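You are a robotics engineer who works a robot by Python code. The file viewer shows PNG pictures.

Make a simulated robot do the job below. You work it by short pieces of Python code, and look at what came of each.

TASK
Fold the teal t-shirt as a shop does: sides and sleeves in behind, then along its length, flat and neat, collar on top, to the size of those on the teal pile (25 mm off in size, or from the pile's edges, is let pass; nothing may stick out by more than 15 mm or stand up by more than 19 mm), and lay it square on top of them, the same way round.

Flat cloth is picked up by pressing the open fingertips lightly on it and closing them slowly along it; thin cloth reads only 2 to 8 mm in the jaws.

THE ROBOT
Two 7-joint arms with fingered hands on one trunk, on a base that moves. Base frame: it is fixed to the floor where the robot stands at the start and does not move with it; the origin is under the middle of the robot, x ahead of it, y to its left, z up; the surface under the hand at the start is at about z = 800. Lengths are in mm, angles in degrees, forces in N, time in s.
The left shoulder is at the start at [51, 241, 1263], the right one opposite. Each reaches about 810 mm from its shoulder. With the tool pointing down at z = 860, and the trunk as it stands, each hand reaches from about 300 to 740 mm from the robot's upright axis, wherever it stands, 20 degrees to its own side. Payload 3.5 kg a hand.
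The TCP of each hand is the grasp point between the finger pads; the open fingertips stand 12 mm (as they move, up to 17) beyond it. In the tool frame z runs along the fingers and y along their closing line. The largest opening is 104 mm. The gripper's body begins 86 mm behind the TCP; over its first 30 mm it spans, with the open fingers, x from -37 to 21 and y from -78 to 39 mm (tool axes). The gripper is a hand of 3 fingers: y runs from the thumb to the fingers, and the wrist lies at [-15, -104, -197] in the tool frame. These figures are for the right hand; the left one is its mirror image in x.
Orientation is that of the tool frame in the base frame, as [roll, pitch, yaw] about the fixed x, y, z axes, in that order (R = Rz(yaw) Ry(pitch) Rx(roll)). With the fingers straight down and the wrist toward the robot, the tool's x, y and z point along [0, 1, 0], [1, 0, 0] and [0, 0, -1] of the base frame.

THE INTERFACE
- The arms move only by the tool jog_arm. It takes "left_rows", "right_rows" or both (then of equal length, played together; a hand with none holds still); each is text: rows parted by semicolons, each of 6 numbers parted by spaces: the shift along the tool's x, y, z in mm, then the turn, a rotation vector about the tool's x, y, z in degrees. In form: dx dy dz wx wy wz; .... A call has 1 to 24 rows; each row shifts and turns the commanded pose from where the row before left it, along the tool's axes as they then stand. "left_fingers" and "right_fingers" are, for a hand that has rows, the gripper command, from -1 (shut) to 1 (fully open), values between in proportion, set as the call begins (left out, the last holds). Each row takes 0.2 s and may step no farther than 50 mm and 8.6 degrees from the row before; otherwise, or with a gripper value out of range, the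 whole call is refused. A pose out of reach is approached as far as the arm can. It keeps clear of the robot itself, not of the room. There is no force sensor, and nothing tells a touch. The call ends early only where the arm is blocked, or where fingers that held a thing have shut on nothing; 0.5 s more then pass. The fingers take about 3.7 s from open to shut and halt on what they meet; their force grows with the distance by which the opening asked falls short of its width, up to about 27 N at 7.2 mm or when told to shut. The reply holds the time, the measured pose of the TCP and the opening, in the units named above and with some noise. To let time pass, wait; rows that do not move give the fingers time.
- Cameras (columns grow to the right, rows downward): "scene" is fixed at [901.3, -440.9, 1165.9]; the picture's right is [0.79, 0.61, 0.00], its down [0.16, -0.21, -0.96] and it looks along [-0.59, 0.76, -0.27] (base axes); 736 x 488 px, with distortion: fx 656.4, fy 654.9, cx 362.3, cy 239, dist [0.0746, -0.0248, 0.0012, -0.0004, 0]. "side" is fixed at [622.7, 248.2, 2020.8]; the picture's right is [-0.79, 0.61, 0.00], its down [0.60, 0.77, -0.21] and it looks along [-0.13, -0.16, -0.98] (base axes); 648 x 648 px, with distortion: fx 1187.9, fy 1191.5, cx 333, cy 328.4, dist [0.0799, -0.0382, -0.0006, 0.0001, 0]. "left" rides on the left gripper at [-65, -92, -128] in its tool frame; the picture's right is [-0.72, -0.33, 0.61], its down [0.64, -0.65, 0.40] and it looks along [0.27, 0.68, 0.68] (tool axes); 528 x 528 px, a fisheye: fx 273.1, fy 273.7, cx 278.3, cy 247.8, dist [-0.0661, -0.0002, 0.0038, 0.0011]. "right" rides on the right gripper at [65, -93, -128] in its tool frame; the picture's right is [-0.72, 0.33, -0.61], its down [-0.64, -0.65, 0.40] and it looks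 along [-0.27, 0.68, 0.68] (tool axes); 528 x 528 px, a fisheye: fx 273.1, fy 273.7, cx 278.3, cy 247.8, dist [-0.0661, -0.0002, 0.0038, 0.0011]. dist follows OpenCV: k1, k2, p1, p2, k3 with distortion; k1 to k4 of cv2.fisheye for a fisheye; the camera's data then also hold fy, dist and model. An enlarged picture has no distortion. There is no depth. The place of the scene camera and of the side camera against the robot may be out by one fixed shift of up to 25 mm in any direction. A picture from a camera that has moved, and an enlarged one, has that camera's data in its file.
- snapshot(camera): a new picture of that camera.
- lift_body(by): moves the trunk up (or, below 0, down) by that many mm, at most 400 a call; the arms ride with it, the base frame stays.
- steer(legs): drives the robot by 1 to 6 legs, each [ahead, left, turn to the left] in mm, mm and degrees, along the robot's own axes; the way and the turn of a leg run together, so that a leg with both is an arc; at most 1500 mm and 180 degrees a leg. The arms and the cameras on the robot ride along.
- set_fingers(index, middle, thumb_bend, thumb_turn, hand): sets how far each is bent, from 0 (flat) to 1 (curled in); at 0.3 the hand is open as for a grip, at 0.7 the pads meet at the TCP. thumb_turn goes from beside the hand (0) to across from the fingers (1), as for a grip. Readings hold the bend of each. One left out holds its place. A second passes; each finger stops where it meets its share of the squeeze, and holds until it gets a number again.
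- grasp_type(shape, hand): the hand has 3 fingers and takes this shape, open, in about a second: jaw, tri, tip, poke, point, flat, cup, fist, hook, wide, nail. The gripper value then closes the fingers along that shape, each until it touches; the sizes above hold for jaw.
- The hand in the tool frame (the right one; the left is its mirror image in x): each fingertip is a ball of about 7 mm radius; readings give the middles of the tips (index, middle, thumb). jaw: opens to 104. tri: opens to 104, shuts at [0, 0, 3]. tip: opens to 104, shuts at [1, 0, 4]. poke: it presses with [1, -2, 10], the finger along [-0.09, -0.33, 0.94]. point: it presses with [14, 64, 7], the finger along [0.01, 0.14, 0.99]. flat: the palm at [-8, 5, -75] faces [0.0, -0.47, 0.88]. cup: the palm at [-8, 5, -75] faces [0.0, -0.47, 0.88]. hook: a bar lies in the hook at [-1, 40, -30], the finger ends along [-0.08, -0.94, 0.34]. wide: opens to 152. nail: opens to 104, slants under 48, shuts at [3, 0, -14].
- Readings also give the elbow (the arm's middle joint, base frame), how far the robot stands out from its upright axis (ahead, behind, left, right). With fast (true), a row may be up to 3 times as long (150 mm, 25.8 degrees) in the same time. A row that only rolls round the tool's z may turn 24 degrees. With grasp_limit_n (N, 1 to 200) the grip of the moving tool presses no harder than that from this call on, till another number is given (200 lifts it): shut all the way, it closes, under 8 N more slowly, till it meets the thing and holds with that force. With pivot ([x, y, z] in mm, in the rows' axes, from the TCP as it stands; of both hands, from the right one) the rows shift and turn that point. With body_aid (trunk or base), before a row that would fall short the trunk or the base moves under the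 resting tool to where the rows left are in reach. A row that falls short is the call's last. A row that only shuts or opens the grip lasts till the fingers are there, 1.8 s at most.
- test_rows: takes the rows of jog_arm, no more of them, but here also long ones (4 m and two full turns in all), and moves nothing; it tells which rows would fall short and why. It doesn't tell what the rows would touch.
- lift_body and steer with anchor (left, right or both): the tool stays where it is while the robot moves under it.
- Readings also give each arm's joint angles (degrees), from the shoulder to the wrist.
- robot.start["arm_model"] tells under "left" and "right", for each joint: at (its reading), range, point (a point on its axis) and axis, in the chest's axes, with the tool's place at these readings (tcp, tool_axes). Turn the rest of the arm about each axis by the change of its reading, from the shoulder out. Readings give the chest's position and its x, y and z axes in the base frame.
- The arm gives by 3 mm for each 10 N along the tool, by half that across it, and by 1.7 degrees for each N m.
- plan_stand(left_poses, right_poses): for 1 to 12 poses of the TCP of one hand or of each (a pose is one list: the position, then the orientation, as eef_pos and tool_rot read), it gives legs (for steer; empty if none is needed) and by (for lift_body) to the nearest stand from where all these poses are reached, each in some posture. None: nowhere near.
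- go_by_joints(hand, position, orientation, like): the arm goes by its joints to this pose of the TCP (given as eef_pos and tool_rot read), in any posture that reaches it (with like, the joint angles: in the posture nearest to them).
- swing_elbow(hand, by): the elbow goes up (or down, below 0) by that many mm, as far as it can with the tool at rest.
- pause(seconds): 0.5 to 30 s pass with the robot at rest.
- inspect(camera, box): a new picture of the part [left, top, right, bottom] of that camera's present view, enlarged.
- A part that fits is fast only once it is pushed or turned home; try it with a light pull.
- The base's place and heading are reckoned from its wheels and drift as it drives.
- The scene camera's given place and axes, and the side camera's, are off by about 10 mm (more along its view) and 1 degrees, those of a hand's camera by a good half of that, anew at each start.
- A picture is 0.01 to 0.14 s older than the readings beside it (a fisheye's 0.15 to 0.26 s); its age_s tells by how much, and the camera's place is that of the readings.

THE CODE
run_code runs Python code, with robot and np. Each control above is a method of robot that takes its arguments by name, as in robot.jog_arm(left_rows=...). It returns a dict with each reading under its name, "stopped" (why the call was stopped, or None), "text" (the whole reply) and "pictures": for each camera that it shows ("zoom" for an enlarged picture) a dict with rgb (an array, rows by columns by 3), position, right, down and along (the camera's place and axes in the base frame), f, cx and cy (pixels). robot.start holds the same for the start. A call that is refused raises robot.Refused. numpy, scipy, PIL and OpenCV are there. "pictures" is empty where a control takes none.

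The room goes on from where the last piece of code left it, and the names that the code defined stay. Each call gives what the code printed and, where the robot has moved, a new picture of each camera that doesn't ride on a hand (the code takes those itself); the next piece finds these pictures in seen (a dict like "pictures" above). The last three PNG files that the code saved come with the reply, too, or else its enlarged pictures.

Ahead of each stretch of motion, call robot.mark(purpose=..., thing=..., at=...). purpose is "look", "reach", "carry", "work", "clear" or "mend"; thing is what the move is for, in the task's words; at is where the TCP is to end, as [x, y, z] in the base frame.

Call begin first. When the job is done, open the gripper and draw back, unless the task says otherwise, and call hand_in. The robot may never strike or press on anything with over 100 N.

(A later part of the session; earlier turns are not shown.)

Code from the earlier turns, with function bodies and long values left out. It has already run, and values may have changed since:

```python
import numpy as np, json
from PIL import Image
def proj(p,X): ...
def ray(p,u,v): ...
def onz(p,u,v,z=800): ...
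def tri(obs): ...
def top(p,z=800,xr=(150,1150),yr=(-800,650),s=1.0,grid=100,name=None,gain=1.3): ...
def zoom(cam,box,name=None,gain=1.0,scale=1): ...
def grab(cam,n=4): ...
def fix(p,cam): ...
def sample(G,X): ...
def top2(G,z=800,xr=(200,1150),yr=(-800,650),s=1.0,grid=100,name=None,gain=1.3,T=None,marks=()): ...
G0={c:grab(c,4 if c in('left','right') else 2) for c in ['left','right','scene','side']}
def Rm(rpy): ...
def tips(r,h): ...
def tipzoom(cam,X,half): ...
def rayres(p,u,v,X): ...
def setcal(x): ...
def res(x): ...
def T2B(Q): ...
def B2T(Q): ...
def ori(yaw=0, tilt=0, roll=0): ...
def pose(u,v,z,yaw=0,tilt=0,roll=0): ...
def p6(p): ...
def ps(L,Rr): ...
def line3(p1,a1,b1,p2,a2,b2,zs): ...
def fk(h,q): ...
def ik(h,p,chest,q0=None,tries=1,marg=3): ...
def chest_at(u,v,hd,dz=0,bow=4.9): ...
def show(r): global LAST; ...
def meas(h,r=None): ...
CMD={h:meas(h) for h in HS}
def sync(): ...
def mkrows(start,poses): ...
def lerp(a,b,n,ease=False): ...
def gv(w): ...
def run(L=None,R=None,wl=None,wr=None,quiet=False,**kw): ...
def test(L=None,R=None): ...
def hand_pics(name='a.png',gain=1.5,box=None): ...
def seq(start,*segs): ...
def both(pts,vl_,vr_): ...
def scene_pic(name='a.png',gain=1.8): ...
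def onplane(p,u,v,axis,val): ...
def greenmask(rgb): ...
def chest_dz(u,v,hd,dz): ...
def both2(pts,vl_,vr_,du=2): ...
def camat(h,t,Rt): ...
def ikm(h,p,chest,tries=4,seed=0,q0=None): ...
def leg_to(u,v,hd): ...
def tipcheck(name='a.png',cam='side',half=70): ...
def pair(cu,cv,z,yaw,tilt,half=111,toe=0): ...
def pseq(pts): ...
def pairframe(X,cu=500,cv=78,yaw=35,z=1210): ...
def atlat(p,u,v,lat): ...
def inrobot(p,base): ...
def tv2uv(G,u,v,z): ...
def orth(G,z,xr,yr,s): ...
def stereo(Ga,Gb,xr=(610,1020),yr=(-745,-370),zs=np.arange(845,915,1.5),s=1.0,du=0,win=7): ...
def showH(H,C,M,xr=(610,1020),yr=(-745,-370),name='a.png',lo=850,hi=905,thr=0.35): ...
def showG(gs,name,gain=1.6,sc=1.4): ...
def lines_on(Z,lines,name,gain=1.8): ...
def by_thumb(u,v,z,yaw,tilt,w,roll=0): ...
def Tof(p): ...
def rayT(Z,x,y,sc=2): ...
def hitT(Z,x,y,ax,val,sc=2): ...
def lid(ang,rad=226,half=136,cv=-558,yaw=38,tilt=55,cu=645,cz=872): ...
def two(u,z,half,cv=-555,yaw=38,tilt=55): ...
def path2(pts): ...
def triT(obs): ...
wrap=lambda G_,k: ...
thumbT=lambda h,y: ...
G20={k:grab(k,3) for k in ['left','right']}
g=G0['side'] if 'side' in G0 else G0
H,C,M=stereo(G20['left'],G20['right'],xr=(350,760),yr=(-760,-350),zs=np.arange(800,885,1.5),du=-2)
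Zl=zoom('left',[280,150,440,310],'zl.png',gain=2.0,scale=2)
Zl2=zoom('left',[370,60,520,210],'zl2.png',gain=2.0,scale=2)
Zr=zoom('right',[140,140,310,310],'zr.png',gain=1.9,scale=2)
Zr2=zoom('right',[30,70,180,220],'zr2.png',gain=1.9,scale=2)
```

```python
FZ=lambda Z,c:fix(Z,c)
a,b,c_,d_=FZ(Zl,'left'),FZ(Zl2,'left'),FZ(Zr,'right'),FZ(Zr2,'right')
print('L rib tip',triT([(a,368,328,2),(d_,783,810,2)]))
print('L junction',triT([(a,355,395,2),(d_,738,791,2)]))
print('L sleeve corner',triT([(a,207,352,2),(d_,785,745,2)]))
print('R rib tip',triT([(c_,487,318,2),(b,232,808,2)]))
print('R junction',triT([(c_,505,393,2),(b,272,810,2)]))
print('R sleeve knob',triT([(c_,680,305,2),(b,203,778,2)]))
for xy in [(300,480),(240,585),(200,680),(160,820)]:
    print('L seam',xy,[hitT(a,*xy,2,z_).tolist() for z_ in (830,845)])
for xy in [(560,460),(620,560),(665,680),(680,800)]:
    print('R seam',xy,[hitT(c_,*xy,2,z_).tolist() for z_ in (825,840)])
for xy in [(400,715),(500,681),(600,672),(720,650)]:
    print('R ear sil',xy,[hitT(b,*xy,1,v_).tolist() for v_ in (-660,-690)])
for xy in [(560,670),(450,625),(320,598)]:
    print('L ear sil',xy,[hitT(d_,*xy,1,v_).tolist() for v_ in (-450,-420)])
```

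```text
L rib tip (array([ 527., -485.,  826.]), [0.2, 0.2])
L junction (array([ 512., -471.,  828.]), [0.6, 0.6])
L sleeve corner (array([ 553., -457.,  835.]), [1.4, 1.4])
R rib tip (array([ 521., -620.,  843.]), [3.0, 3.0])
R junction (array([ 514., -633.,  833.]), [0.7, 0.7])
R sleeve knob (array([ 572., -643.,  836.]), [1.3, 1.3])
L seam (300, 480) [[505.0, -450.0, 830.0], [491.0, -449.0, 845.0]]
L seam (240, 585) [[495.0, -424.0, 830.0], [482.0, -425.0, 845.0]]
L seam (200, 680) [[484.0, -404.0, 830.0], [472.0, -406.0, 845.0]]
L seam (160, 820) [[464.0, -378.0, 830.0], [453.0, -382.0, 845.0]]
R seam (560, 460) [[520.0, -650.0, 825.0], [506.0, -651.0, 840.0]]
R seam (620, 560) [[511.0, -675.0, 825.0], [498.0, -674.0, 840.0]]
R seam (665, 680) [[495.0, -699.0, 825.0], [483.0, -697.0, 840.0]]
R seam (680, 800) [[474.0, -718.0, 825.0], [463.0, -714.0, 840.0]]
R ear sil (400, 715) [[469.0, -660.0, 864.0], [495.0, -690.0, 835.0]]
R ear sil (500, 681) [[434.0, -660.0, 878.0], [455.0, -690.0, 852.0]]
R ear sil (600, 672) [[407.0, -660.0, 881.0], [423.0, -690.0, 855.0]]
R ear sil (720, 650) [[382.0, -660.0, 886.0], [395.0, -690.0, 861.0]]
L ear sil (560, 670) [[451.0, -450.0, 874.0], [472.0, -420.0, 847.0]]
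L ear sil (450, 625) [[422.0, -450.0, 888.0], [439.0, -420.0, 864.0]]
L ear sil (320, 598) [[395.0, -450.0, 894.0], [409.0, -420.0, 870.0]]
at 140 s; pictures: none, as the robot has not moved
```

```python
robot.mark(purpose='mend',thing='teal t-shirt: unroll the shoulder end',at=[float(x) for x in T2B(np.array([459,-440,826.]))])
la_=pose(459,-440,880,-8,0); ra_=pose(469,-668,880,8,0)
lb_=pose(459,-440,825,-8,0); rb_=pose(469,-668,826,8,0)
L=seq(CMD['left'],(la_,3),(lb_,4,1)); R=seq(CMD['right'],(ra_,3),(rb_,4,1))
print(test(L,R))
r=run(L,R,wl=54,wr=54)
G21=hand_pics('a.png',gain=1.7)
```

```text
every row is in reach
left fingertips at the last pose, as now bent (base frame): [[528.0, -405.0, 821.0], [529.0, -388.0, 820.0], [464.0, -396.0, 822.0]]
right fingertips at the last pose, as now bent (base frame): [[556.0, -610.0, 821.0], [561.0, -626.0, 821.0], [495.0, -630.0, 822.0]]
None
left T [ 458.1 -440.5  824.8] rot [-179.9, 0.1, 87.1] w 53.3 q [45.4, 13.2, -38.3, 97.4, 13.1, -85.3, 32.9] elb [ 161. -237.  921.] tips [[-5.4, 34.1, 3.0], [10.7, 34.8, 3.7], [-0.6, -34.5, 2.9]]
right T [ 468.3 -668.   825.9] rot [179.9, 0.1, 103.0] w 53.5 q [42.1, 12.8, -28.1, 96.8, 13.5, -84.2, 21.6] elb [ 142. -823.  913.] tips [[6.0, 34.0, 3.5], [-11.1, 33.4, 4.1], [0.3, -34.2, 2.0]]
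stopped None t 142.8 base [-68.1, -539.0, 4.5] chest [ -53. -527. 1154.] bow 9.9 [-249.0, 505.0]
at 143 s; pictures: scene, side, a.png
```

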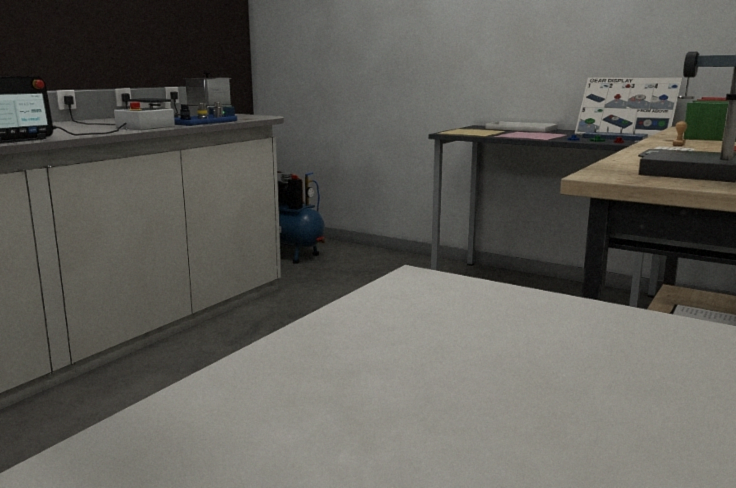

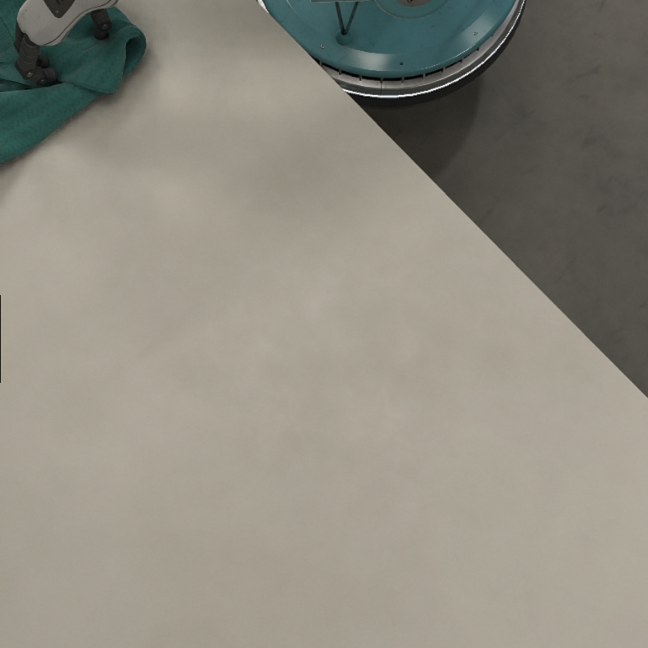

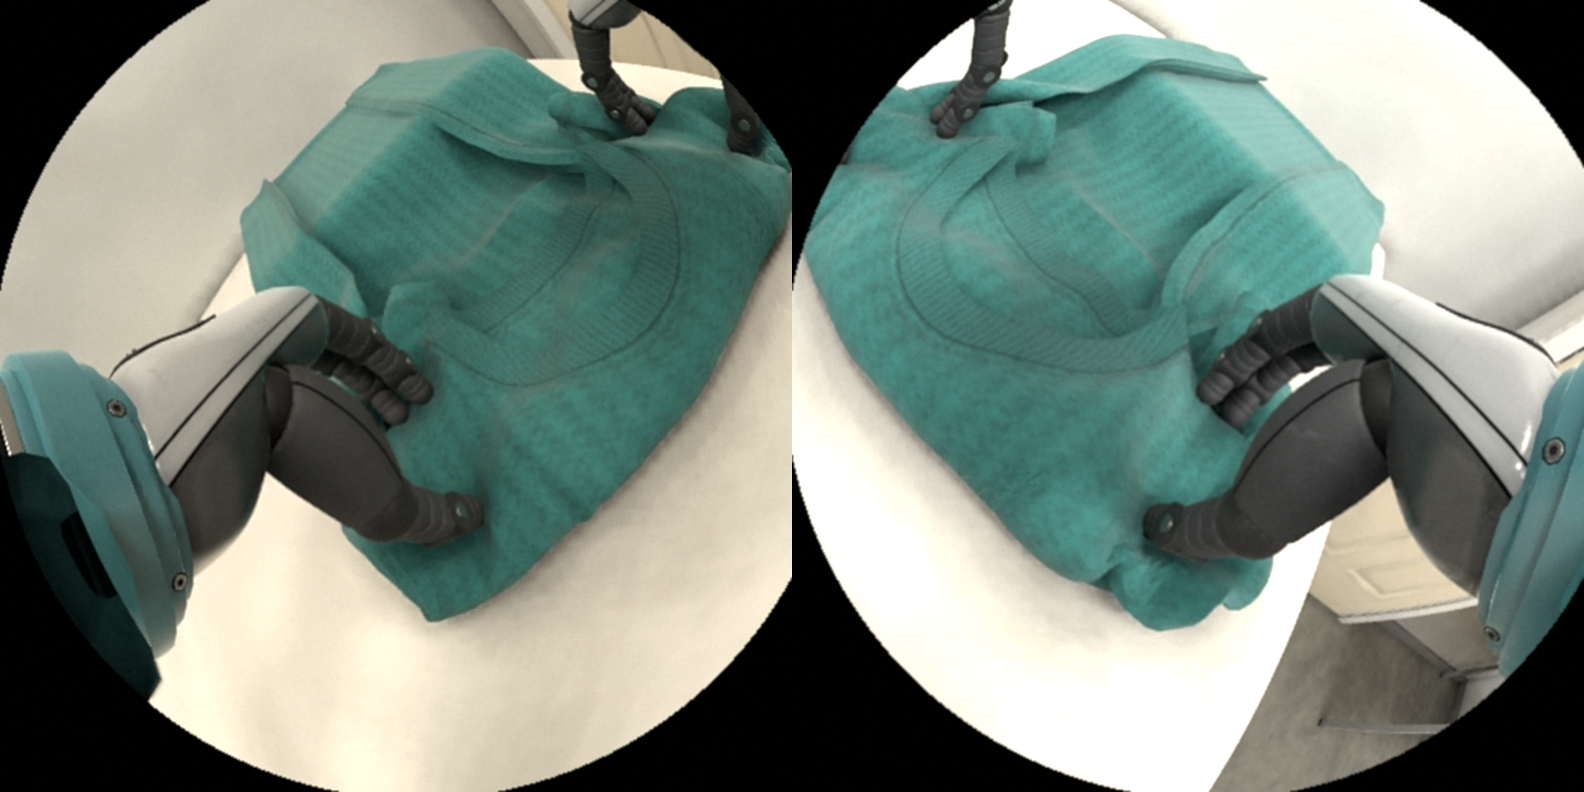

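```python
lc_=pose(459,-440,821,-8,0); rc_=pose(469,-668,825,8,0)
L=seq(CMD['left'],(lc_,1),(lc_,10)); R=seq(CMD['right'],(rc_,1),(rc_,10))
r=run(L,R,wl=0,wr=0,quiet=True)
ld_=pose(440,-438,868,-8,5); rd_=pose(444,-668,868,8,5)
r=run(seq(CMD['left'],(ld_,4)),seq(CMD['right'],(rd_,4)))
G22=hand_pics('a.png',gain=1.7)
```

```text
left T [ 439.9 -438.2  867.5] rot [175.2, 0.1, 87.1] w 0.0 q [44.2, 15.1, -37.5, 108.9, 11.3, -90.5, 34.6] elb [ 156. -227.  919.] tips [[-4.9, 1.6, 3.3], [10.1, 4.2, 4.1], [0.4, -13.7, 4.1]]
right T [ 443.9 -667.6  866.9] rot [175.0, 0.0, 103.0] w 0.0 q [39.4, 14.7, -27.2, 109.8, 12.1, -89.2, 23.8] elb [ 130. -834.  906.] tips [[1.9, 4.9, 4.1], [-10.4, 4.1, 4.3], [-0.8, -15.2, 3.4]]
stopped None t 147.7 base [-68.1, -539.0, 4.5] chest [ -53. -527. 1154.] bow 9.9 [-249.0, 505.0]
at 148 s; pictures: scene, side, a.png
```

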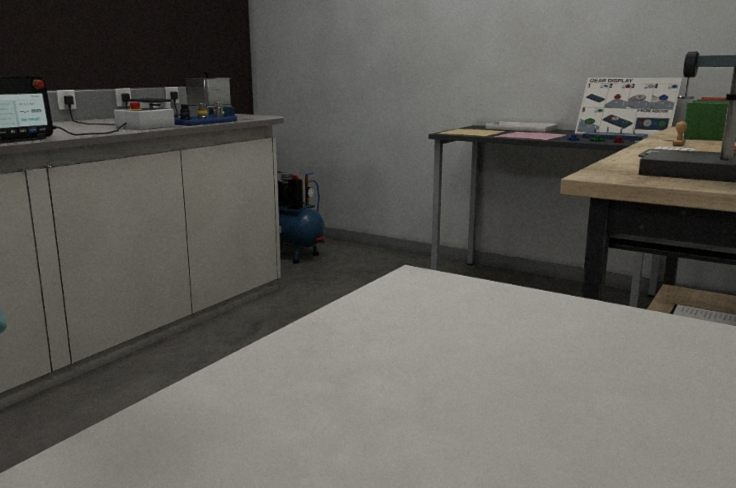

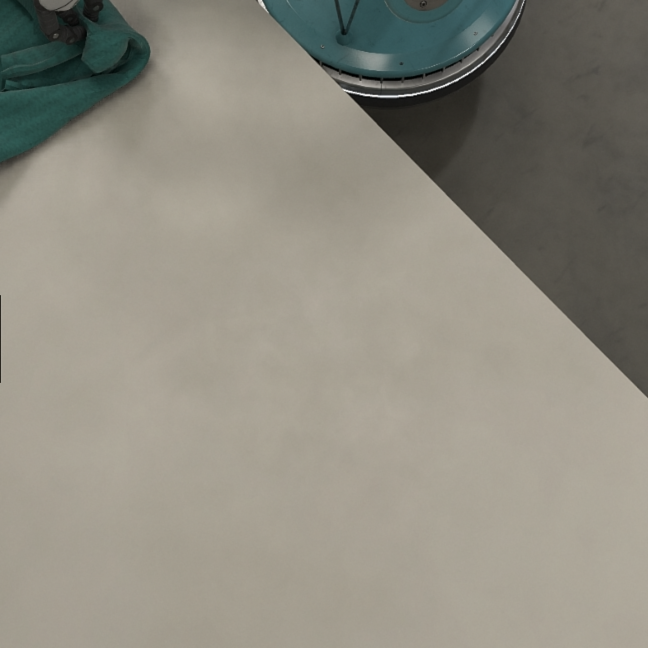

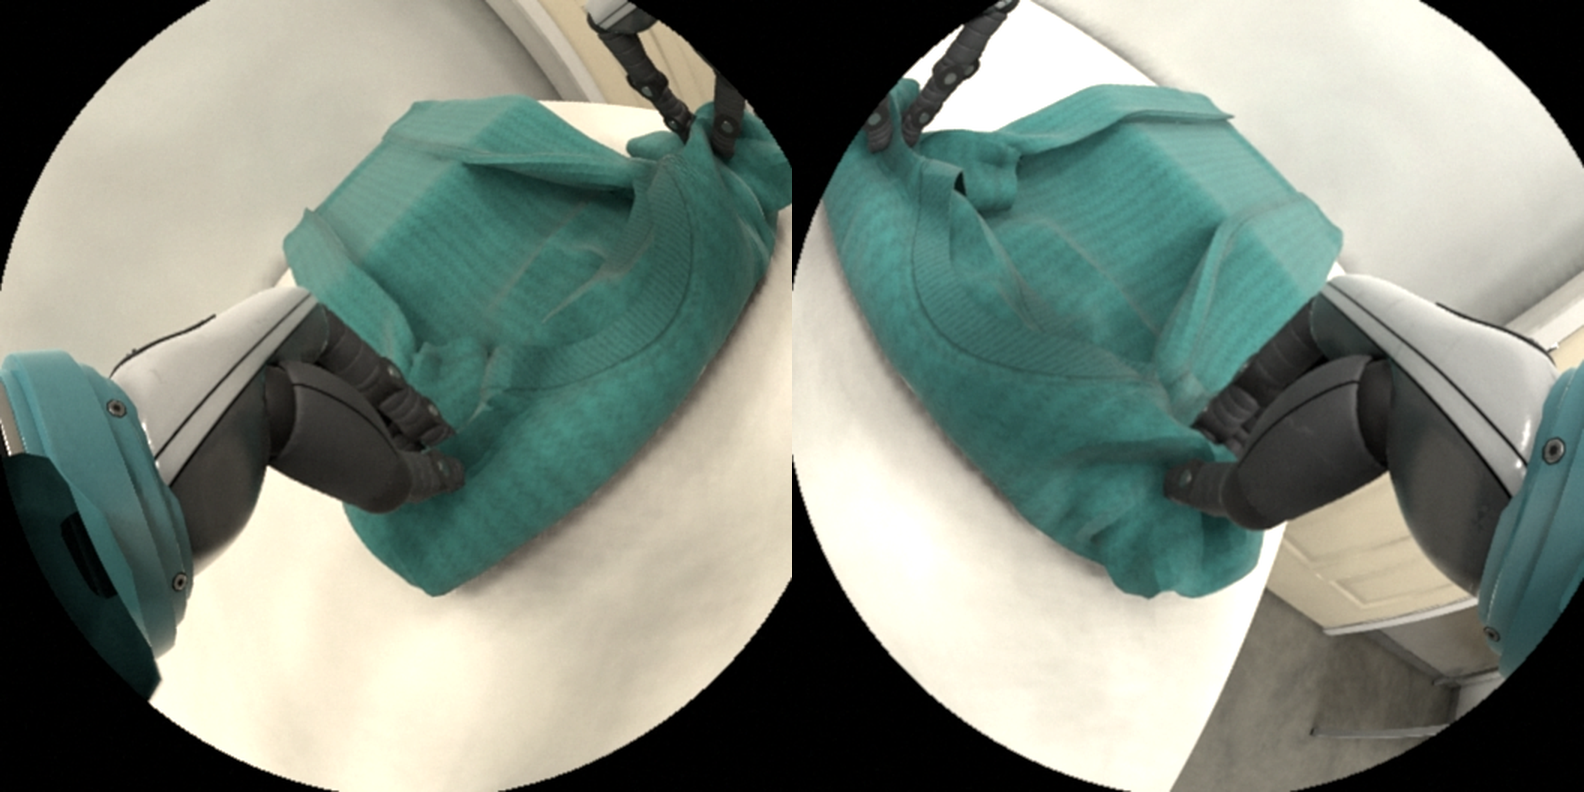

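```python
Zl2=zoom('left',[340,40,510,210],'p1.png',gain=2.0,scale=2)
Zr=zoom('right',[170,120,370,320],'p2.png',gain=1.9,scale=2)
Zs=zoom('side',[0,0,170,170],'p3.png',gain=1.8,scale=2)
```

```text
at 148 s; pictures: p1.png, p2.png, p3.png
```

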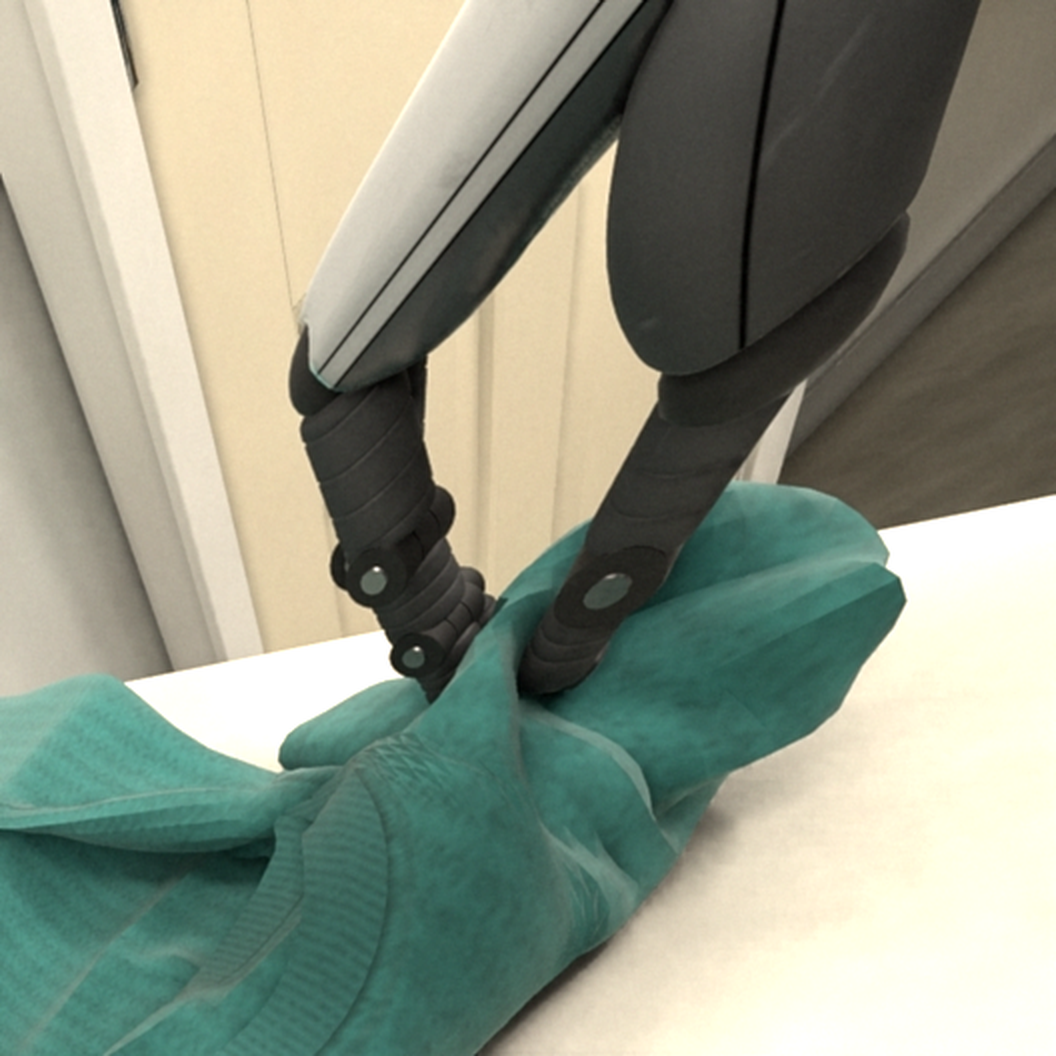

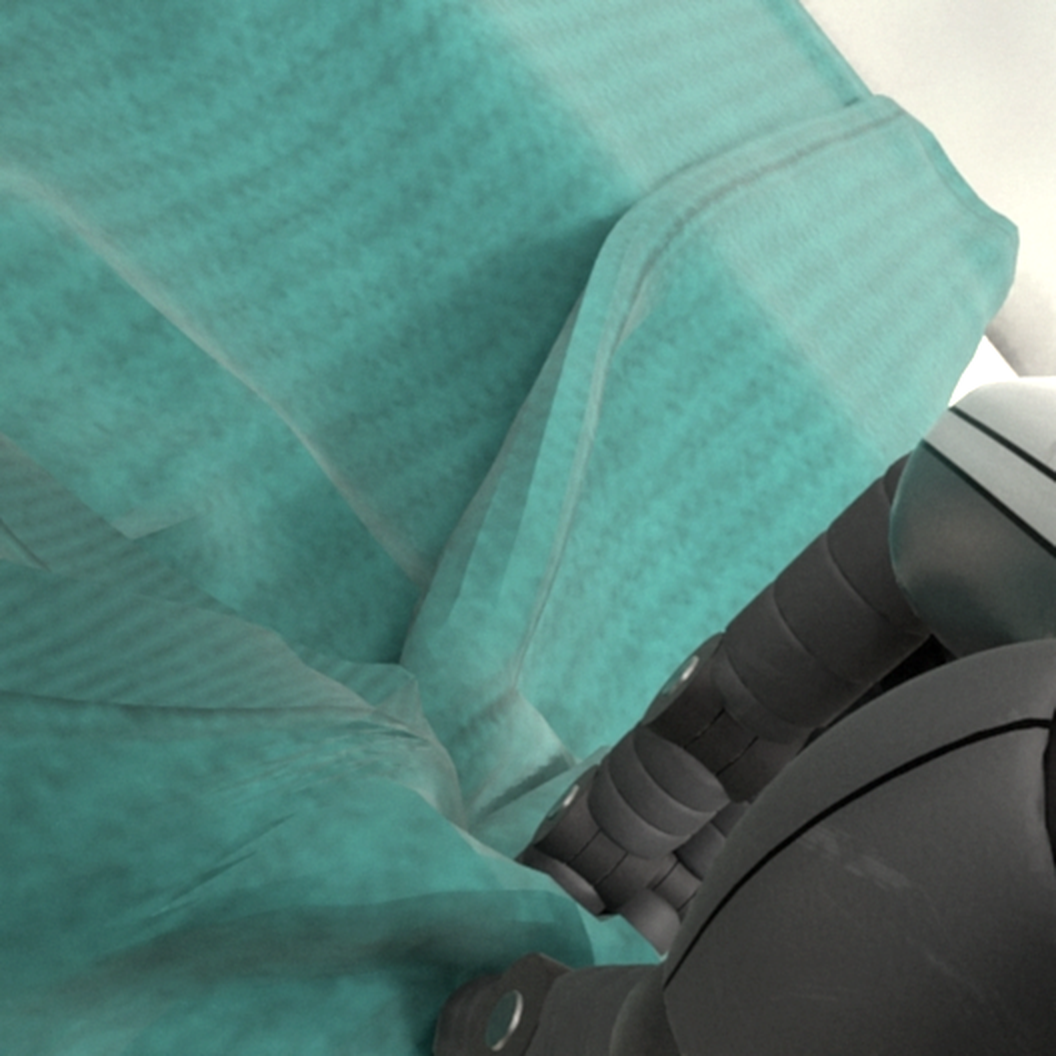

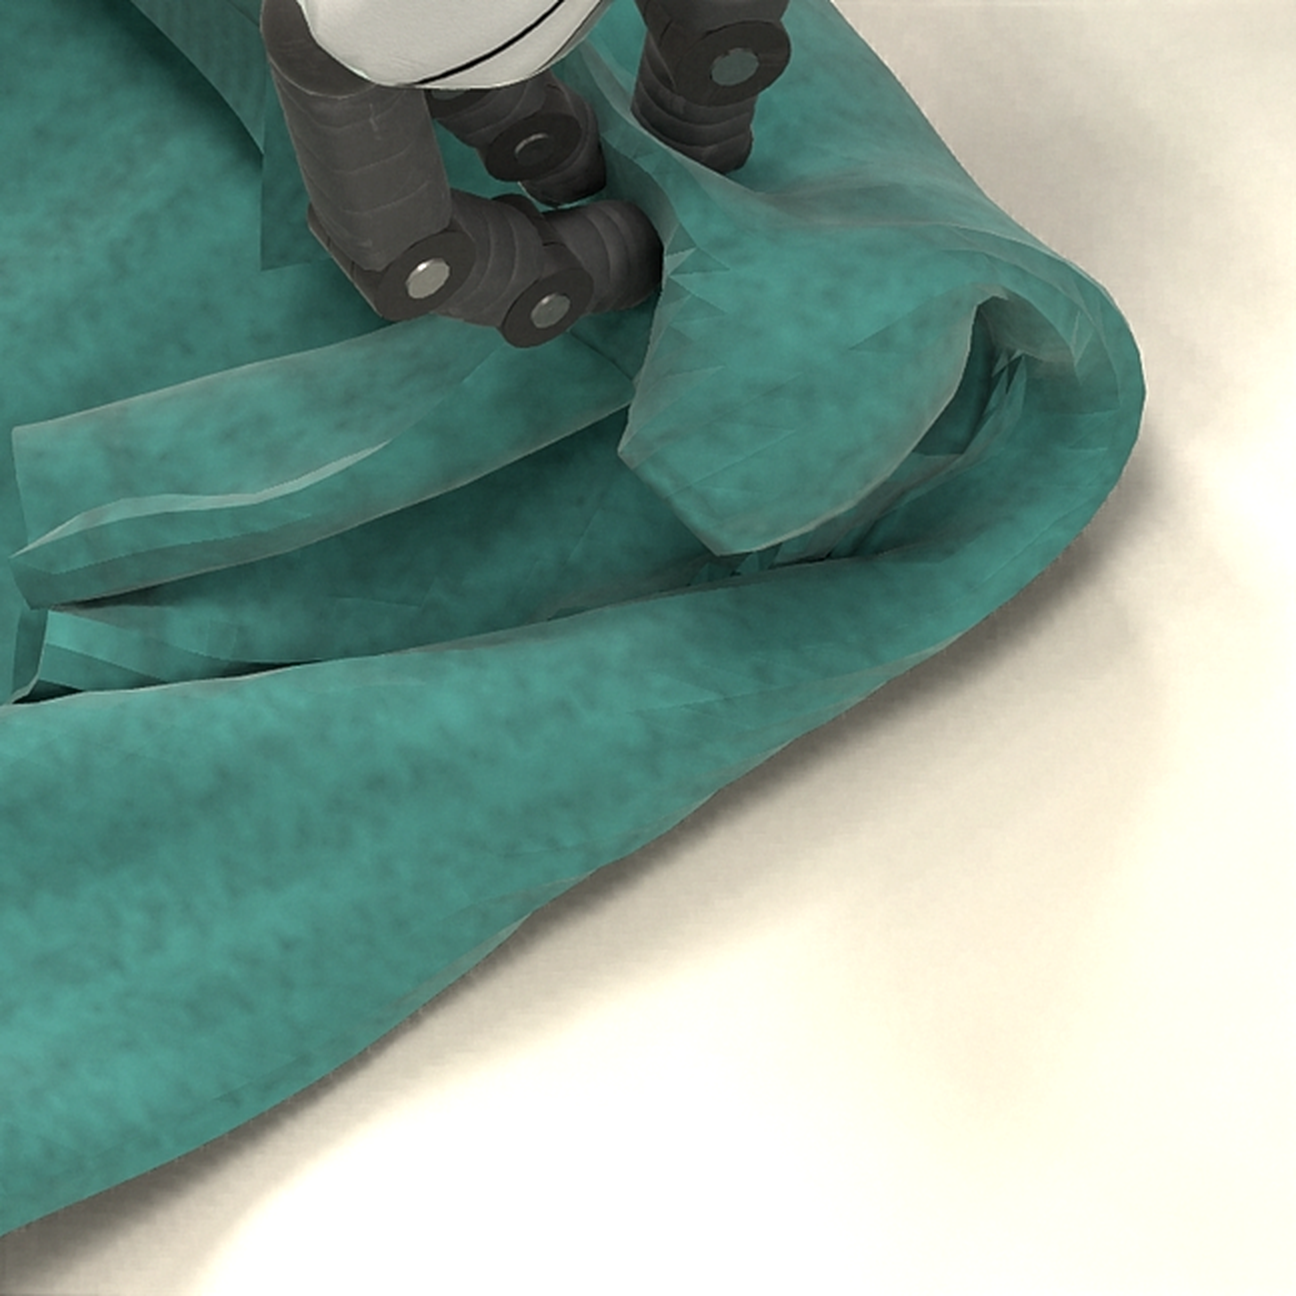

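```python
ims=[np.array(top2(wrap(G_,'right'),z=858,xr=(400,1020),yr=(-760,-350),s=1.2,grid=50,T=T2B,name=None,gain=1.8)) for G_ in (G21,G22)]
ims.insert(0,np.array(top2(G20['right'],z=858,xr=(400,1020),yr=(-760,-350),s=1.2,grid=50,T=T2B,name=None,gain=1.8)))
Image.fromarray(np.hstack(ims)).save('a.png')
```

```text
at 148 s; pictures: a.png
```

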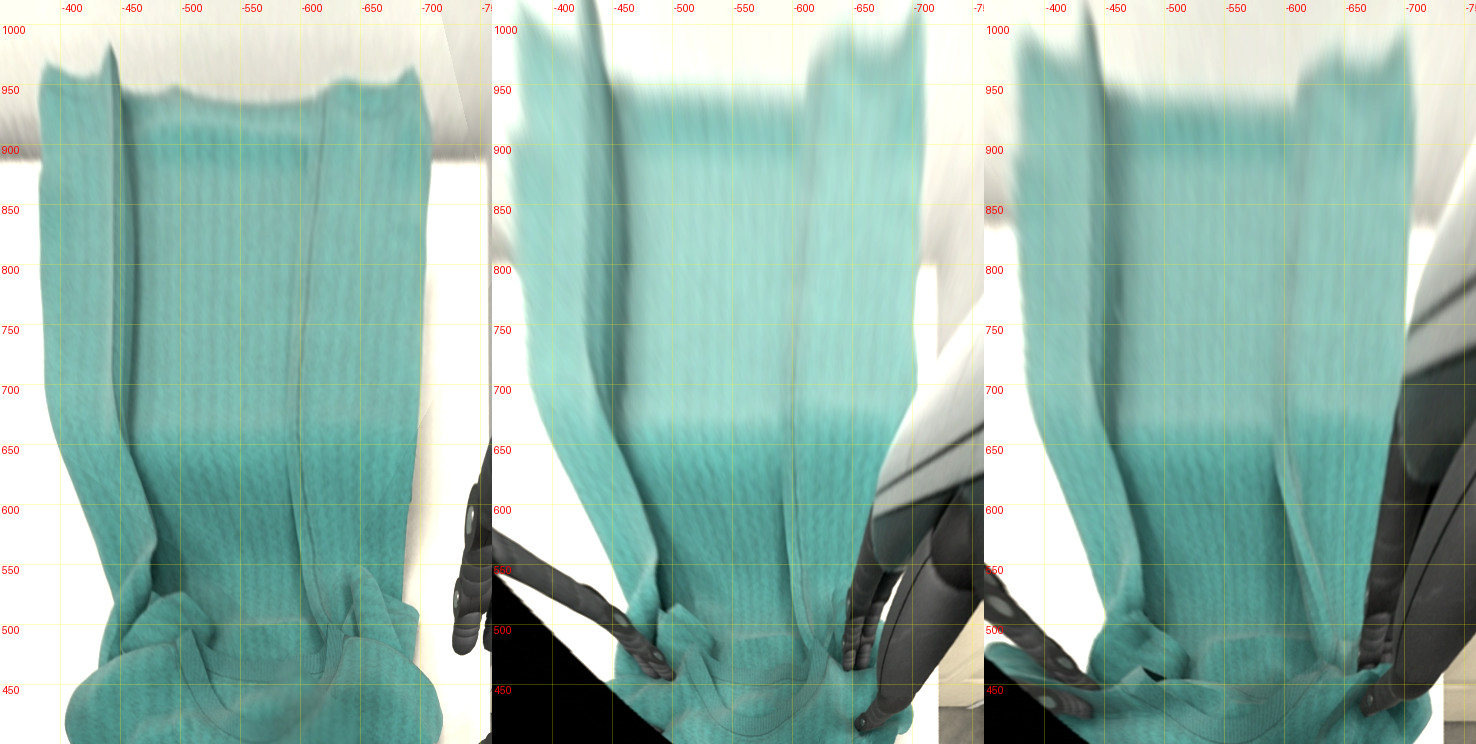

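```python
le_=pose(428,-438,868,-8,8); re_=pose(442,-668,858,8,5)
lf_=pose(385,-438,866,-8,16); rf_=pose(392,-672,850,8,12)
L=seq(CMD['left'],(le_,3),(lf_,4)); R=seq(CMD['right'],(re_,3),(rf_,4))
r=run(L,R,wr=18)
G23=hand_pics('a.png',gain=1.7)
```

```text
left T [ 385.1 -438.8  865.2] rot [164.0, -0.1, 87.1] w 0.0 q [32.0, 21.3, -42.6, 126.2, -2.5, -85.8, 41.7] elb [  99. -197.  892.] tips [[-4.9, 1.6, 3.3], [10.1, 4.2, 4.1], [-0.1, -13.3, 4.1]]
right T [ 392.3 -671.5  849.9] rot [168.2, -0.3, 103.1] w 16.6 q [25.4, 19.5, -27.8, 124.2, 5.2, -82.8, 27.5] elb [  64. -857.  880.] tips [[6.1, 16.8, 4.8], [-10.8, 14.0, 3.0], [-0.5, -11.9, 2.3]]
stopped None t 150.0 base [-68.1, -539.0, 4.5] chest [ -53. -527. 1155.] bow 9.9 [-249.0, 505.0]
at 150 s; pictures: scene, side, a.png
```

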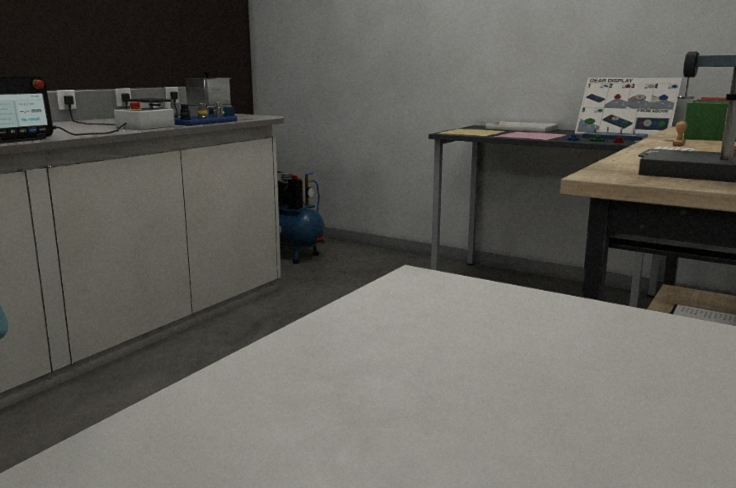

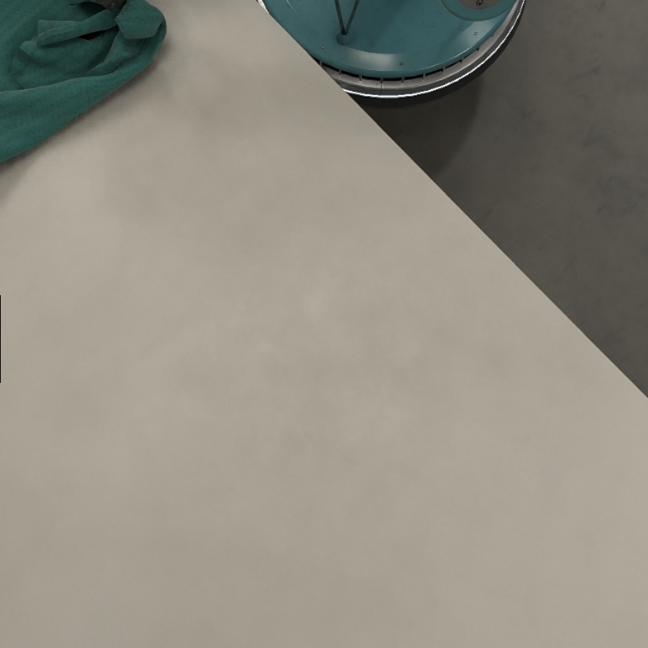

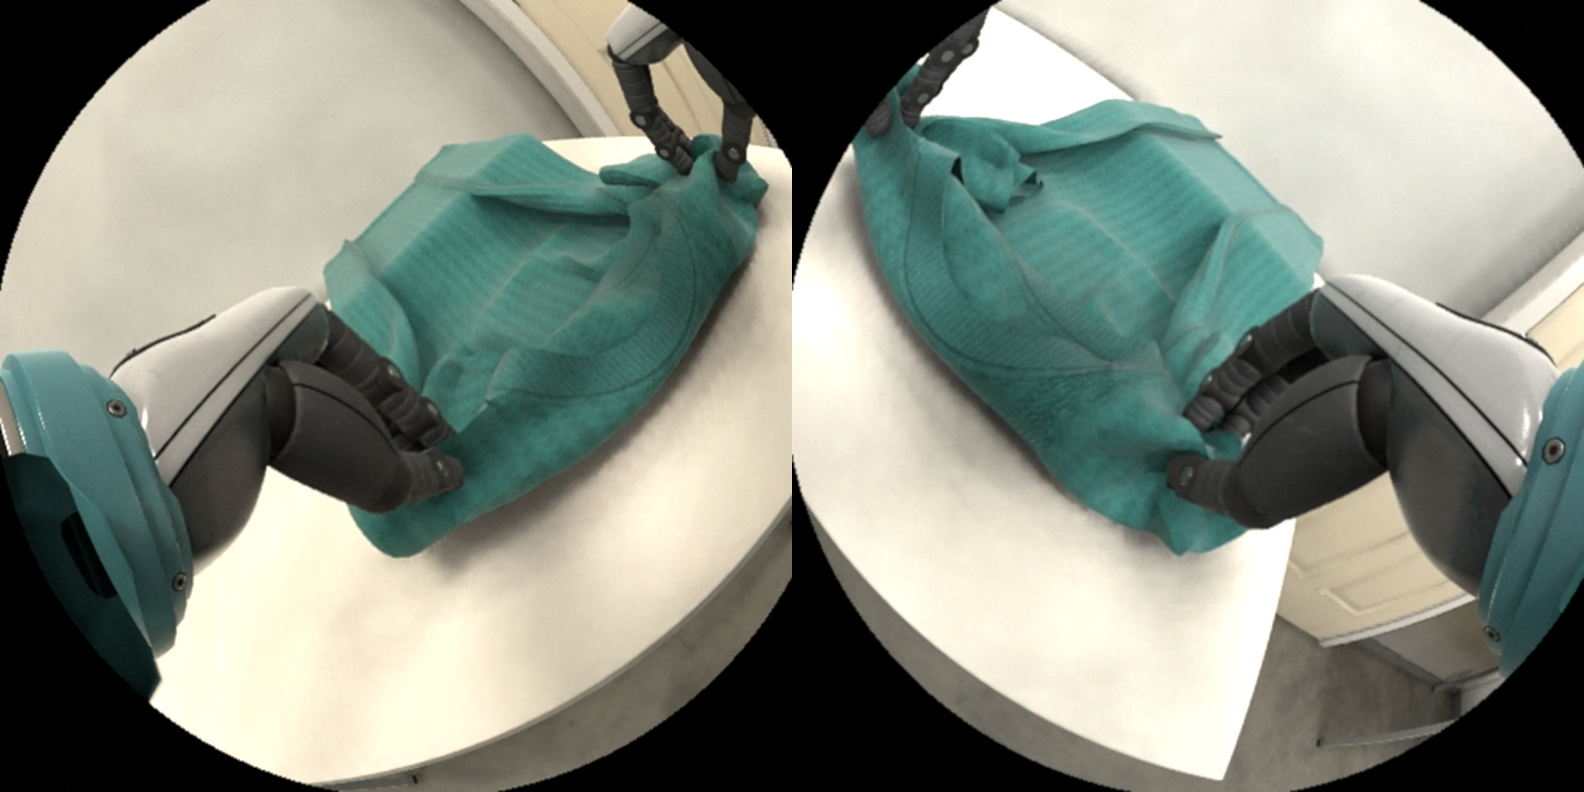

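```python
lg_=pose(335,-436,852,-14,26); rg_=pose(335,-674,845,14,24)
lh_=pose(305,-434,832,-18,36); rh_=pose(305,-676,830,18,36)
L=seq(CMD['left'],(lg_,4),(lh_,3)); R=seq(CMD['right'],(rg_,4),(rh_,3))
print(test(L,R))
r=run(L,R)
G24=hand_pics('a.png',gain=1.7)
```

```text
every row is in reach
left fingertips at the last pose, as now bent (base frame): [[345.0, -412.0, 830.0], [351.0, -396.0, 831.0], [335.0, -404.0, 821.0]]
right fingertips at the last pose, as now bent (base frame): [[377.0, -634.0, 836.0], [382.0, -650.0, 836.0], [357.0, -649.0, 821.0]]
None
left T [ 304.7 -435.   831.5] rot [144.1, 0.2, 77.0] w 0.0 q [4.9, 36.5, -46.6, 135.0, -34.2, -50.3, 56.8] elb [ -31. -124.  895.] tips [[-4.9, 1.6, 3.3], [11.2, 5.4, 5.3], [0.9, -12.6, 2.9]]
right T [ 305.3 -676.2  829.5] rot [143.9, 0.1, 113.2] w 16.8 q [-11.1, 31.0, -22.4, 135.7, -14.6, -34.6, 33.6] elb [-108. -913.  895.] tips [[6.1, 16.8, 4.8], [-10.8, 14.0, 3.0], [-0.5, -11.9, 2.3]]
stopped None t 152.1 base [-68.1, -539.0, 4.5] chest [ -53. -527. 1154.] bow 9.9 [-249.0, 505.0]
at 152 s; pictures: scene, side, a.png
```

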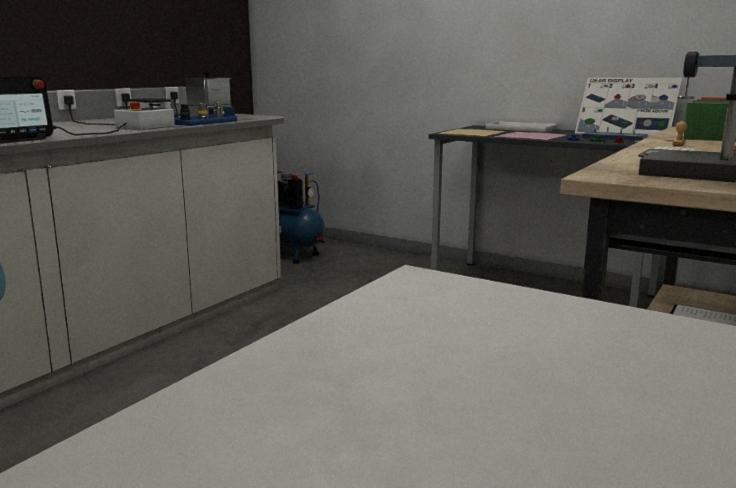

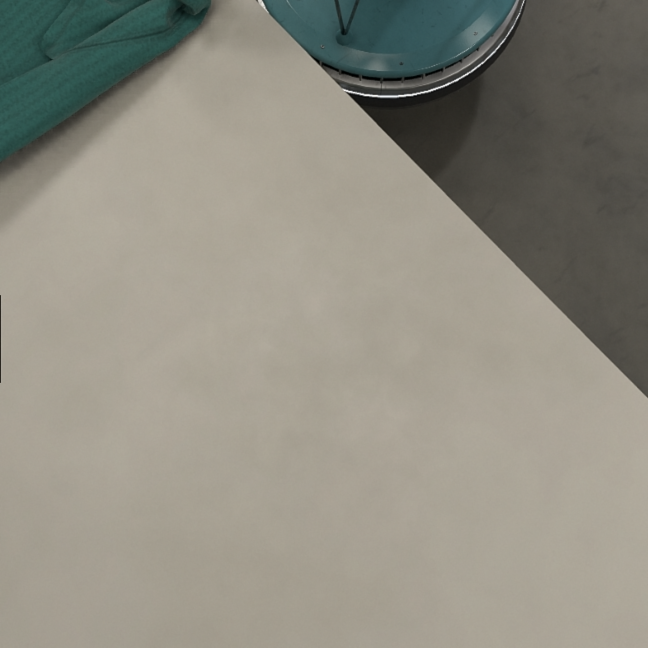

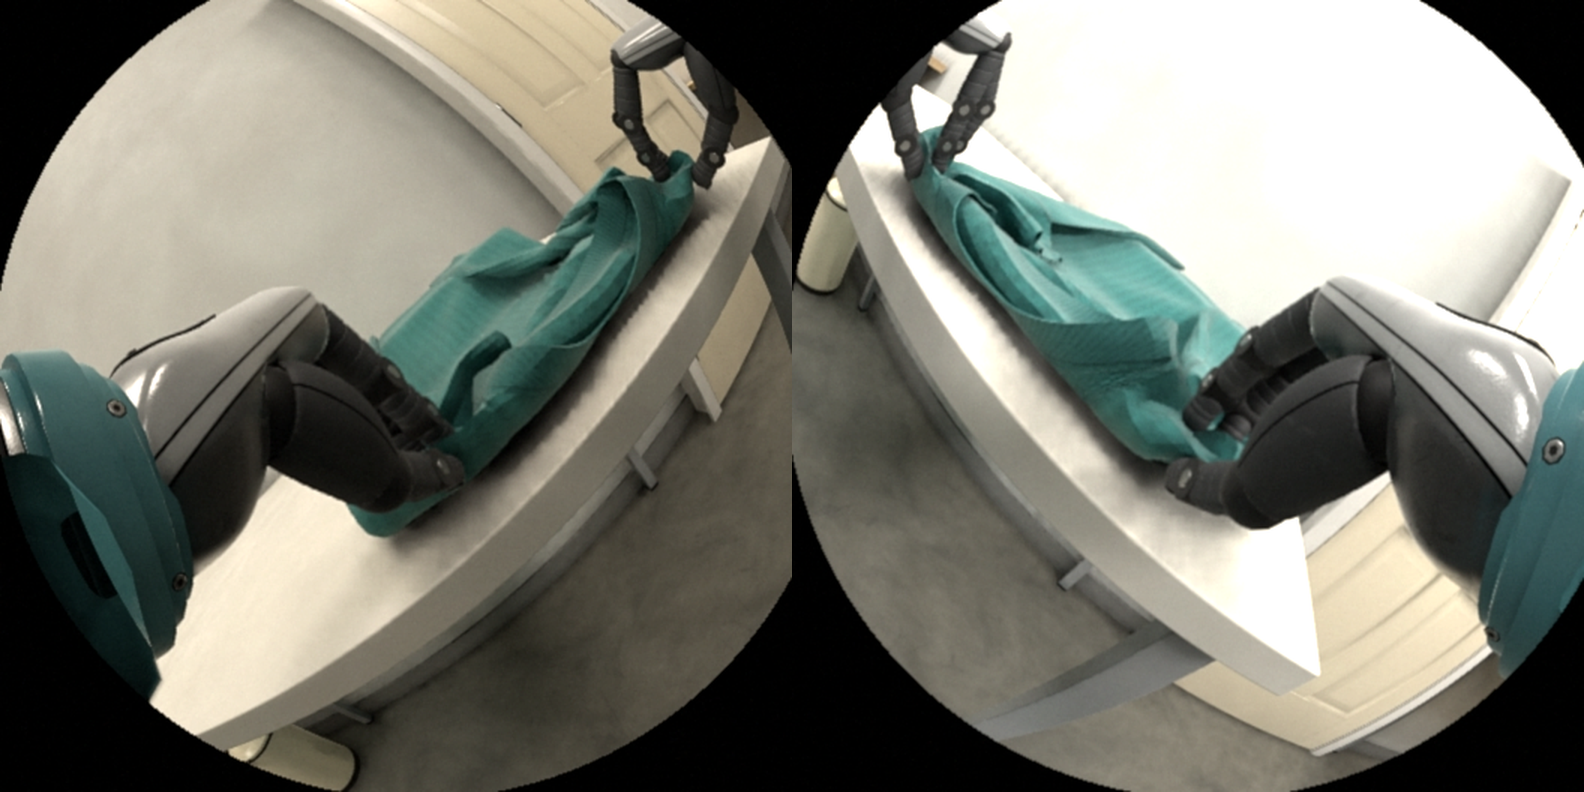

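```python
li_=pose(298,-432,832,-24,34); ri_=pose(296,-678,831,24,34)
lj_=pose(250,-425,822,-40,28); rj_=pose(250,-686,822,40,28)
lk_=pose(235,-405,845,-44,24); rk_=pose(235,-706,845,44,24)
L=seq(CMD['left'],(li_,3),(lj_,4),(lk_,2)); R=seq(CMD['right'],(ri_,3),(rj_,4),(rk_,2))
print(test(L,R))
for h,p in (('left',lj_),('right',rj_)):
    print([np.round(B2T(p[0]+p[1]@np.array(t))) for t in ([0,-26,3],[0,25,4])])
lm_=pose(345,-385,945,-10,10); rm_=pose(345,-722,945,10,10)
L2=seq(lk_,(pose(270,-390,910,-30,18),3),(lm_,4)); R2=seq(rk_,(pose(270,-718,910,30,18),3),(rm_,4))
print(test(L+L2,R+R2))
```

```text
left hand would fall short: row 9 (row 9: joint 4 at its end (1 is at the shoulder); short by 12.0 mm and 2.0 degrees; the last pose is in reach with the trunk moved by 50.0 mm; with body_aid the robot looks for a place from which the rows are in reach)
left fingertips at the last pose, as now bent (base frame): [[269.0, -390.0, 842.0], [282.0, -379.0, 842.0], [262.0, -376.0, 837.0]]
right fingertips at the last pose, as now bent (base frame): [[305.0, -665.0, 848.0], [316.0, -678.0, 848.0], [291.0, -690.0, 837.0]]
None
[array([ 233., -411.,  807.]), array([ 268., -440.,  830.])]
[array([ 233., -700.,  807.]), array([ 268., -671.,  830.])]
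left hand would fall short: row 9, 10, 11, 12, 13 (row 9: joint 4 at its end (1 is at the shoulder); short by 12.0 mm and 2.0 degrees; another posture of the arm reaches the last pose; with body_aid the robot looks for a place from which the rows are in reach)
right hand would fall short: row 10, 11, 12, 13, 14 (row 10: joint 4 at its end (1 is at the shoulder); short by 17.0 mm and 4.0 degrees; another posture of the arm reaches the last pose; with body_aid the robot looks for a place from which the rows are in reach)
left fingertips at the last pose, as now bent (base frame): [[380.0, -359.0, 941.0], [385.0, -343.0, 941.0], [366.0, -352.0, 940.0]]
right fingertips at the last pose, as now bent (base frame): [[424.0, -677.0, 943.0], [427.0, -694.0, 944.0], [397.0, -691.0, 940.0]]
None
at 152 s; pictures: scene, side
```

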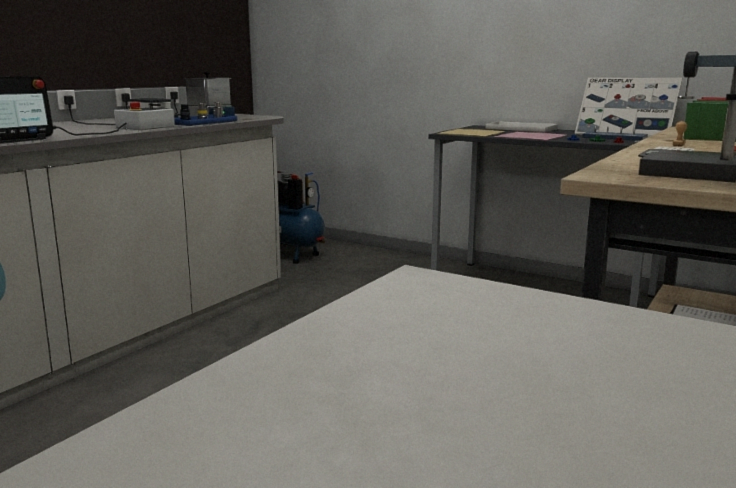

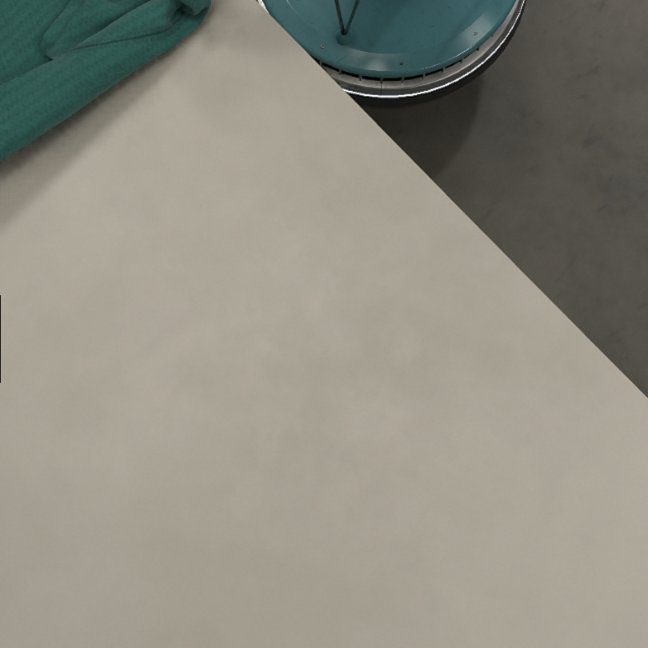

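```python
L=seq(CMD['left'],(li_,3),(lj_,4)); R=seq(CMD['right'],(ri_,3),(rj_,4))
r=run(L,R,wl=36,wr=36,quiet=True)
G25=hand_pics('b.png',gain=1.7)
r=robot.lift_body(by=110); LAST=r; sync(); show(r)
G26=hand_pics('a.png',gain=1.7)
```

```text
left T [ 250.2 -425.8  931. ] rot [151.9, -0.1, 55.1] w 37.9 q [1.6, 49.2, -38.7, 135.5, 6.4, -34.9, 30.2] elb [ -48.  -70. 1051.] tips [[-6.3, 25.1, 2.1], [11.8, 25.2, 3.6], [-0.2, -26.7, 2.9]]
right T [ 250.6 -685.6  930.9] rot [152.2, 0.0, 135.2] w 36.2 q [-4.6, 58.2, -29.3, 133.8, 18.4, -24.8, 24.6] elb [  -74. -1016.  1090.] tips [[5.9, 24.8, 4.3], [-11.7, 25.8, 4.4], [0.2, -25.5, 2.5]]
stopped None t 156.6 base [-68.0, -539.0, 4.5] chest [ -84. -527. 1264.] bow 4.9 [-359.0, 395.0]
at 157 s; pictures: scene, side, b.png, a.png
```

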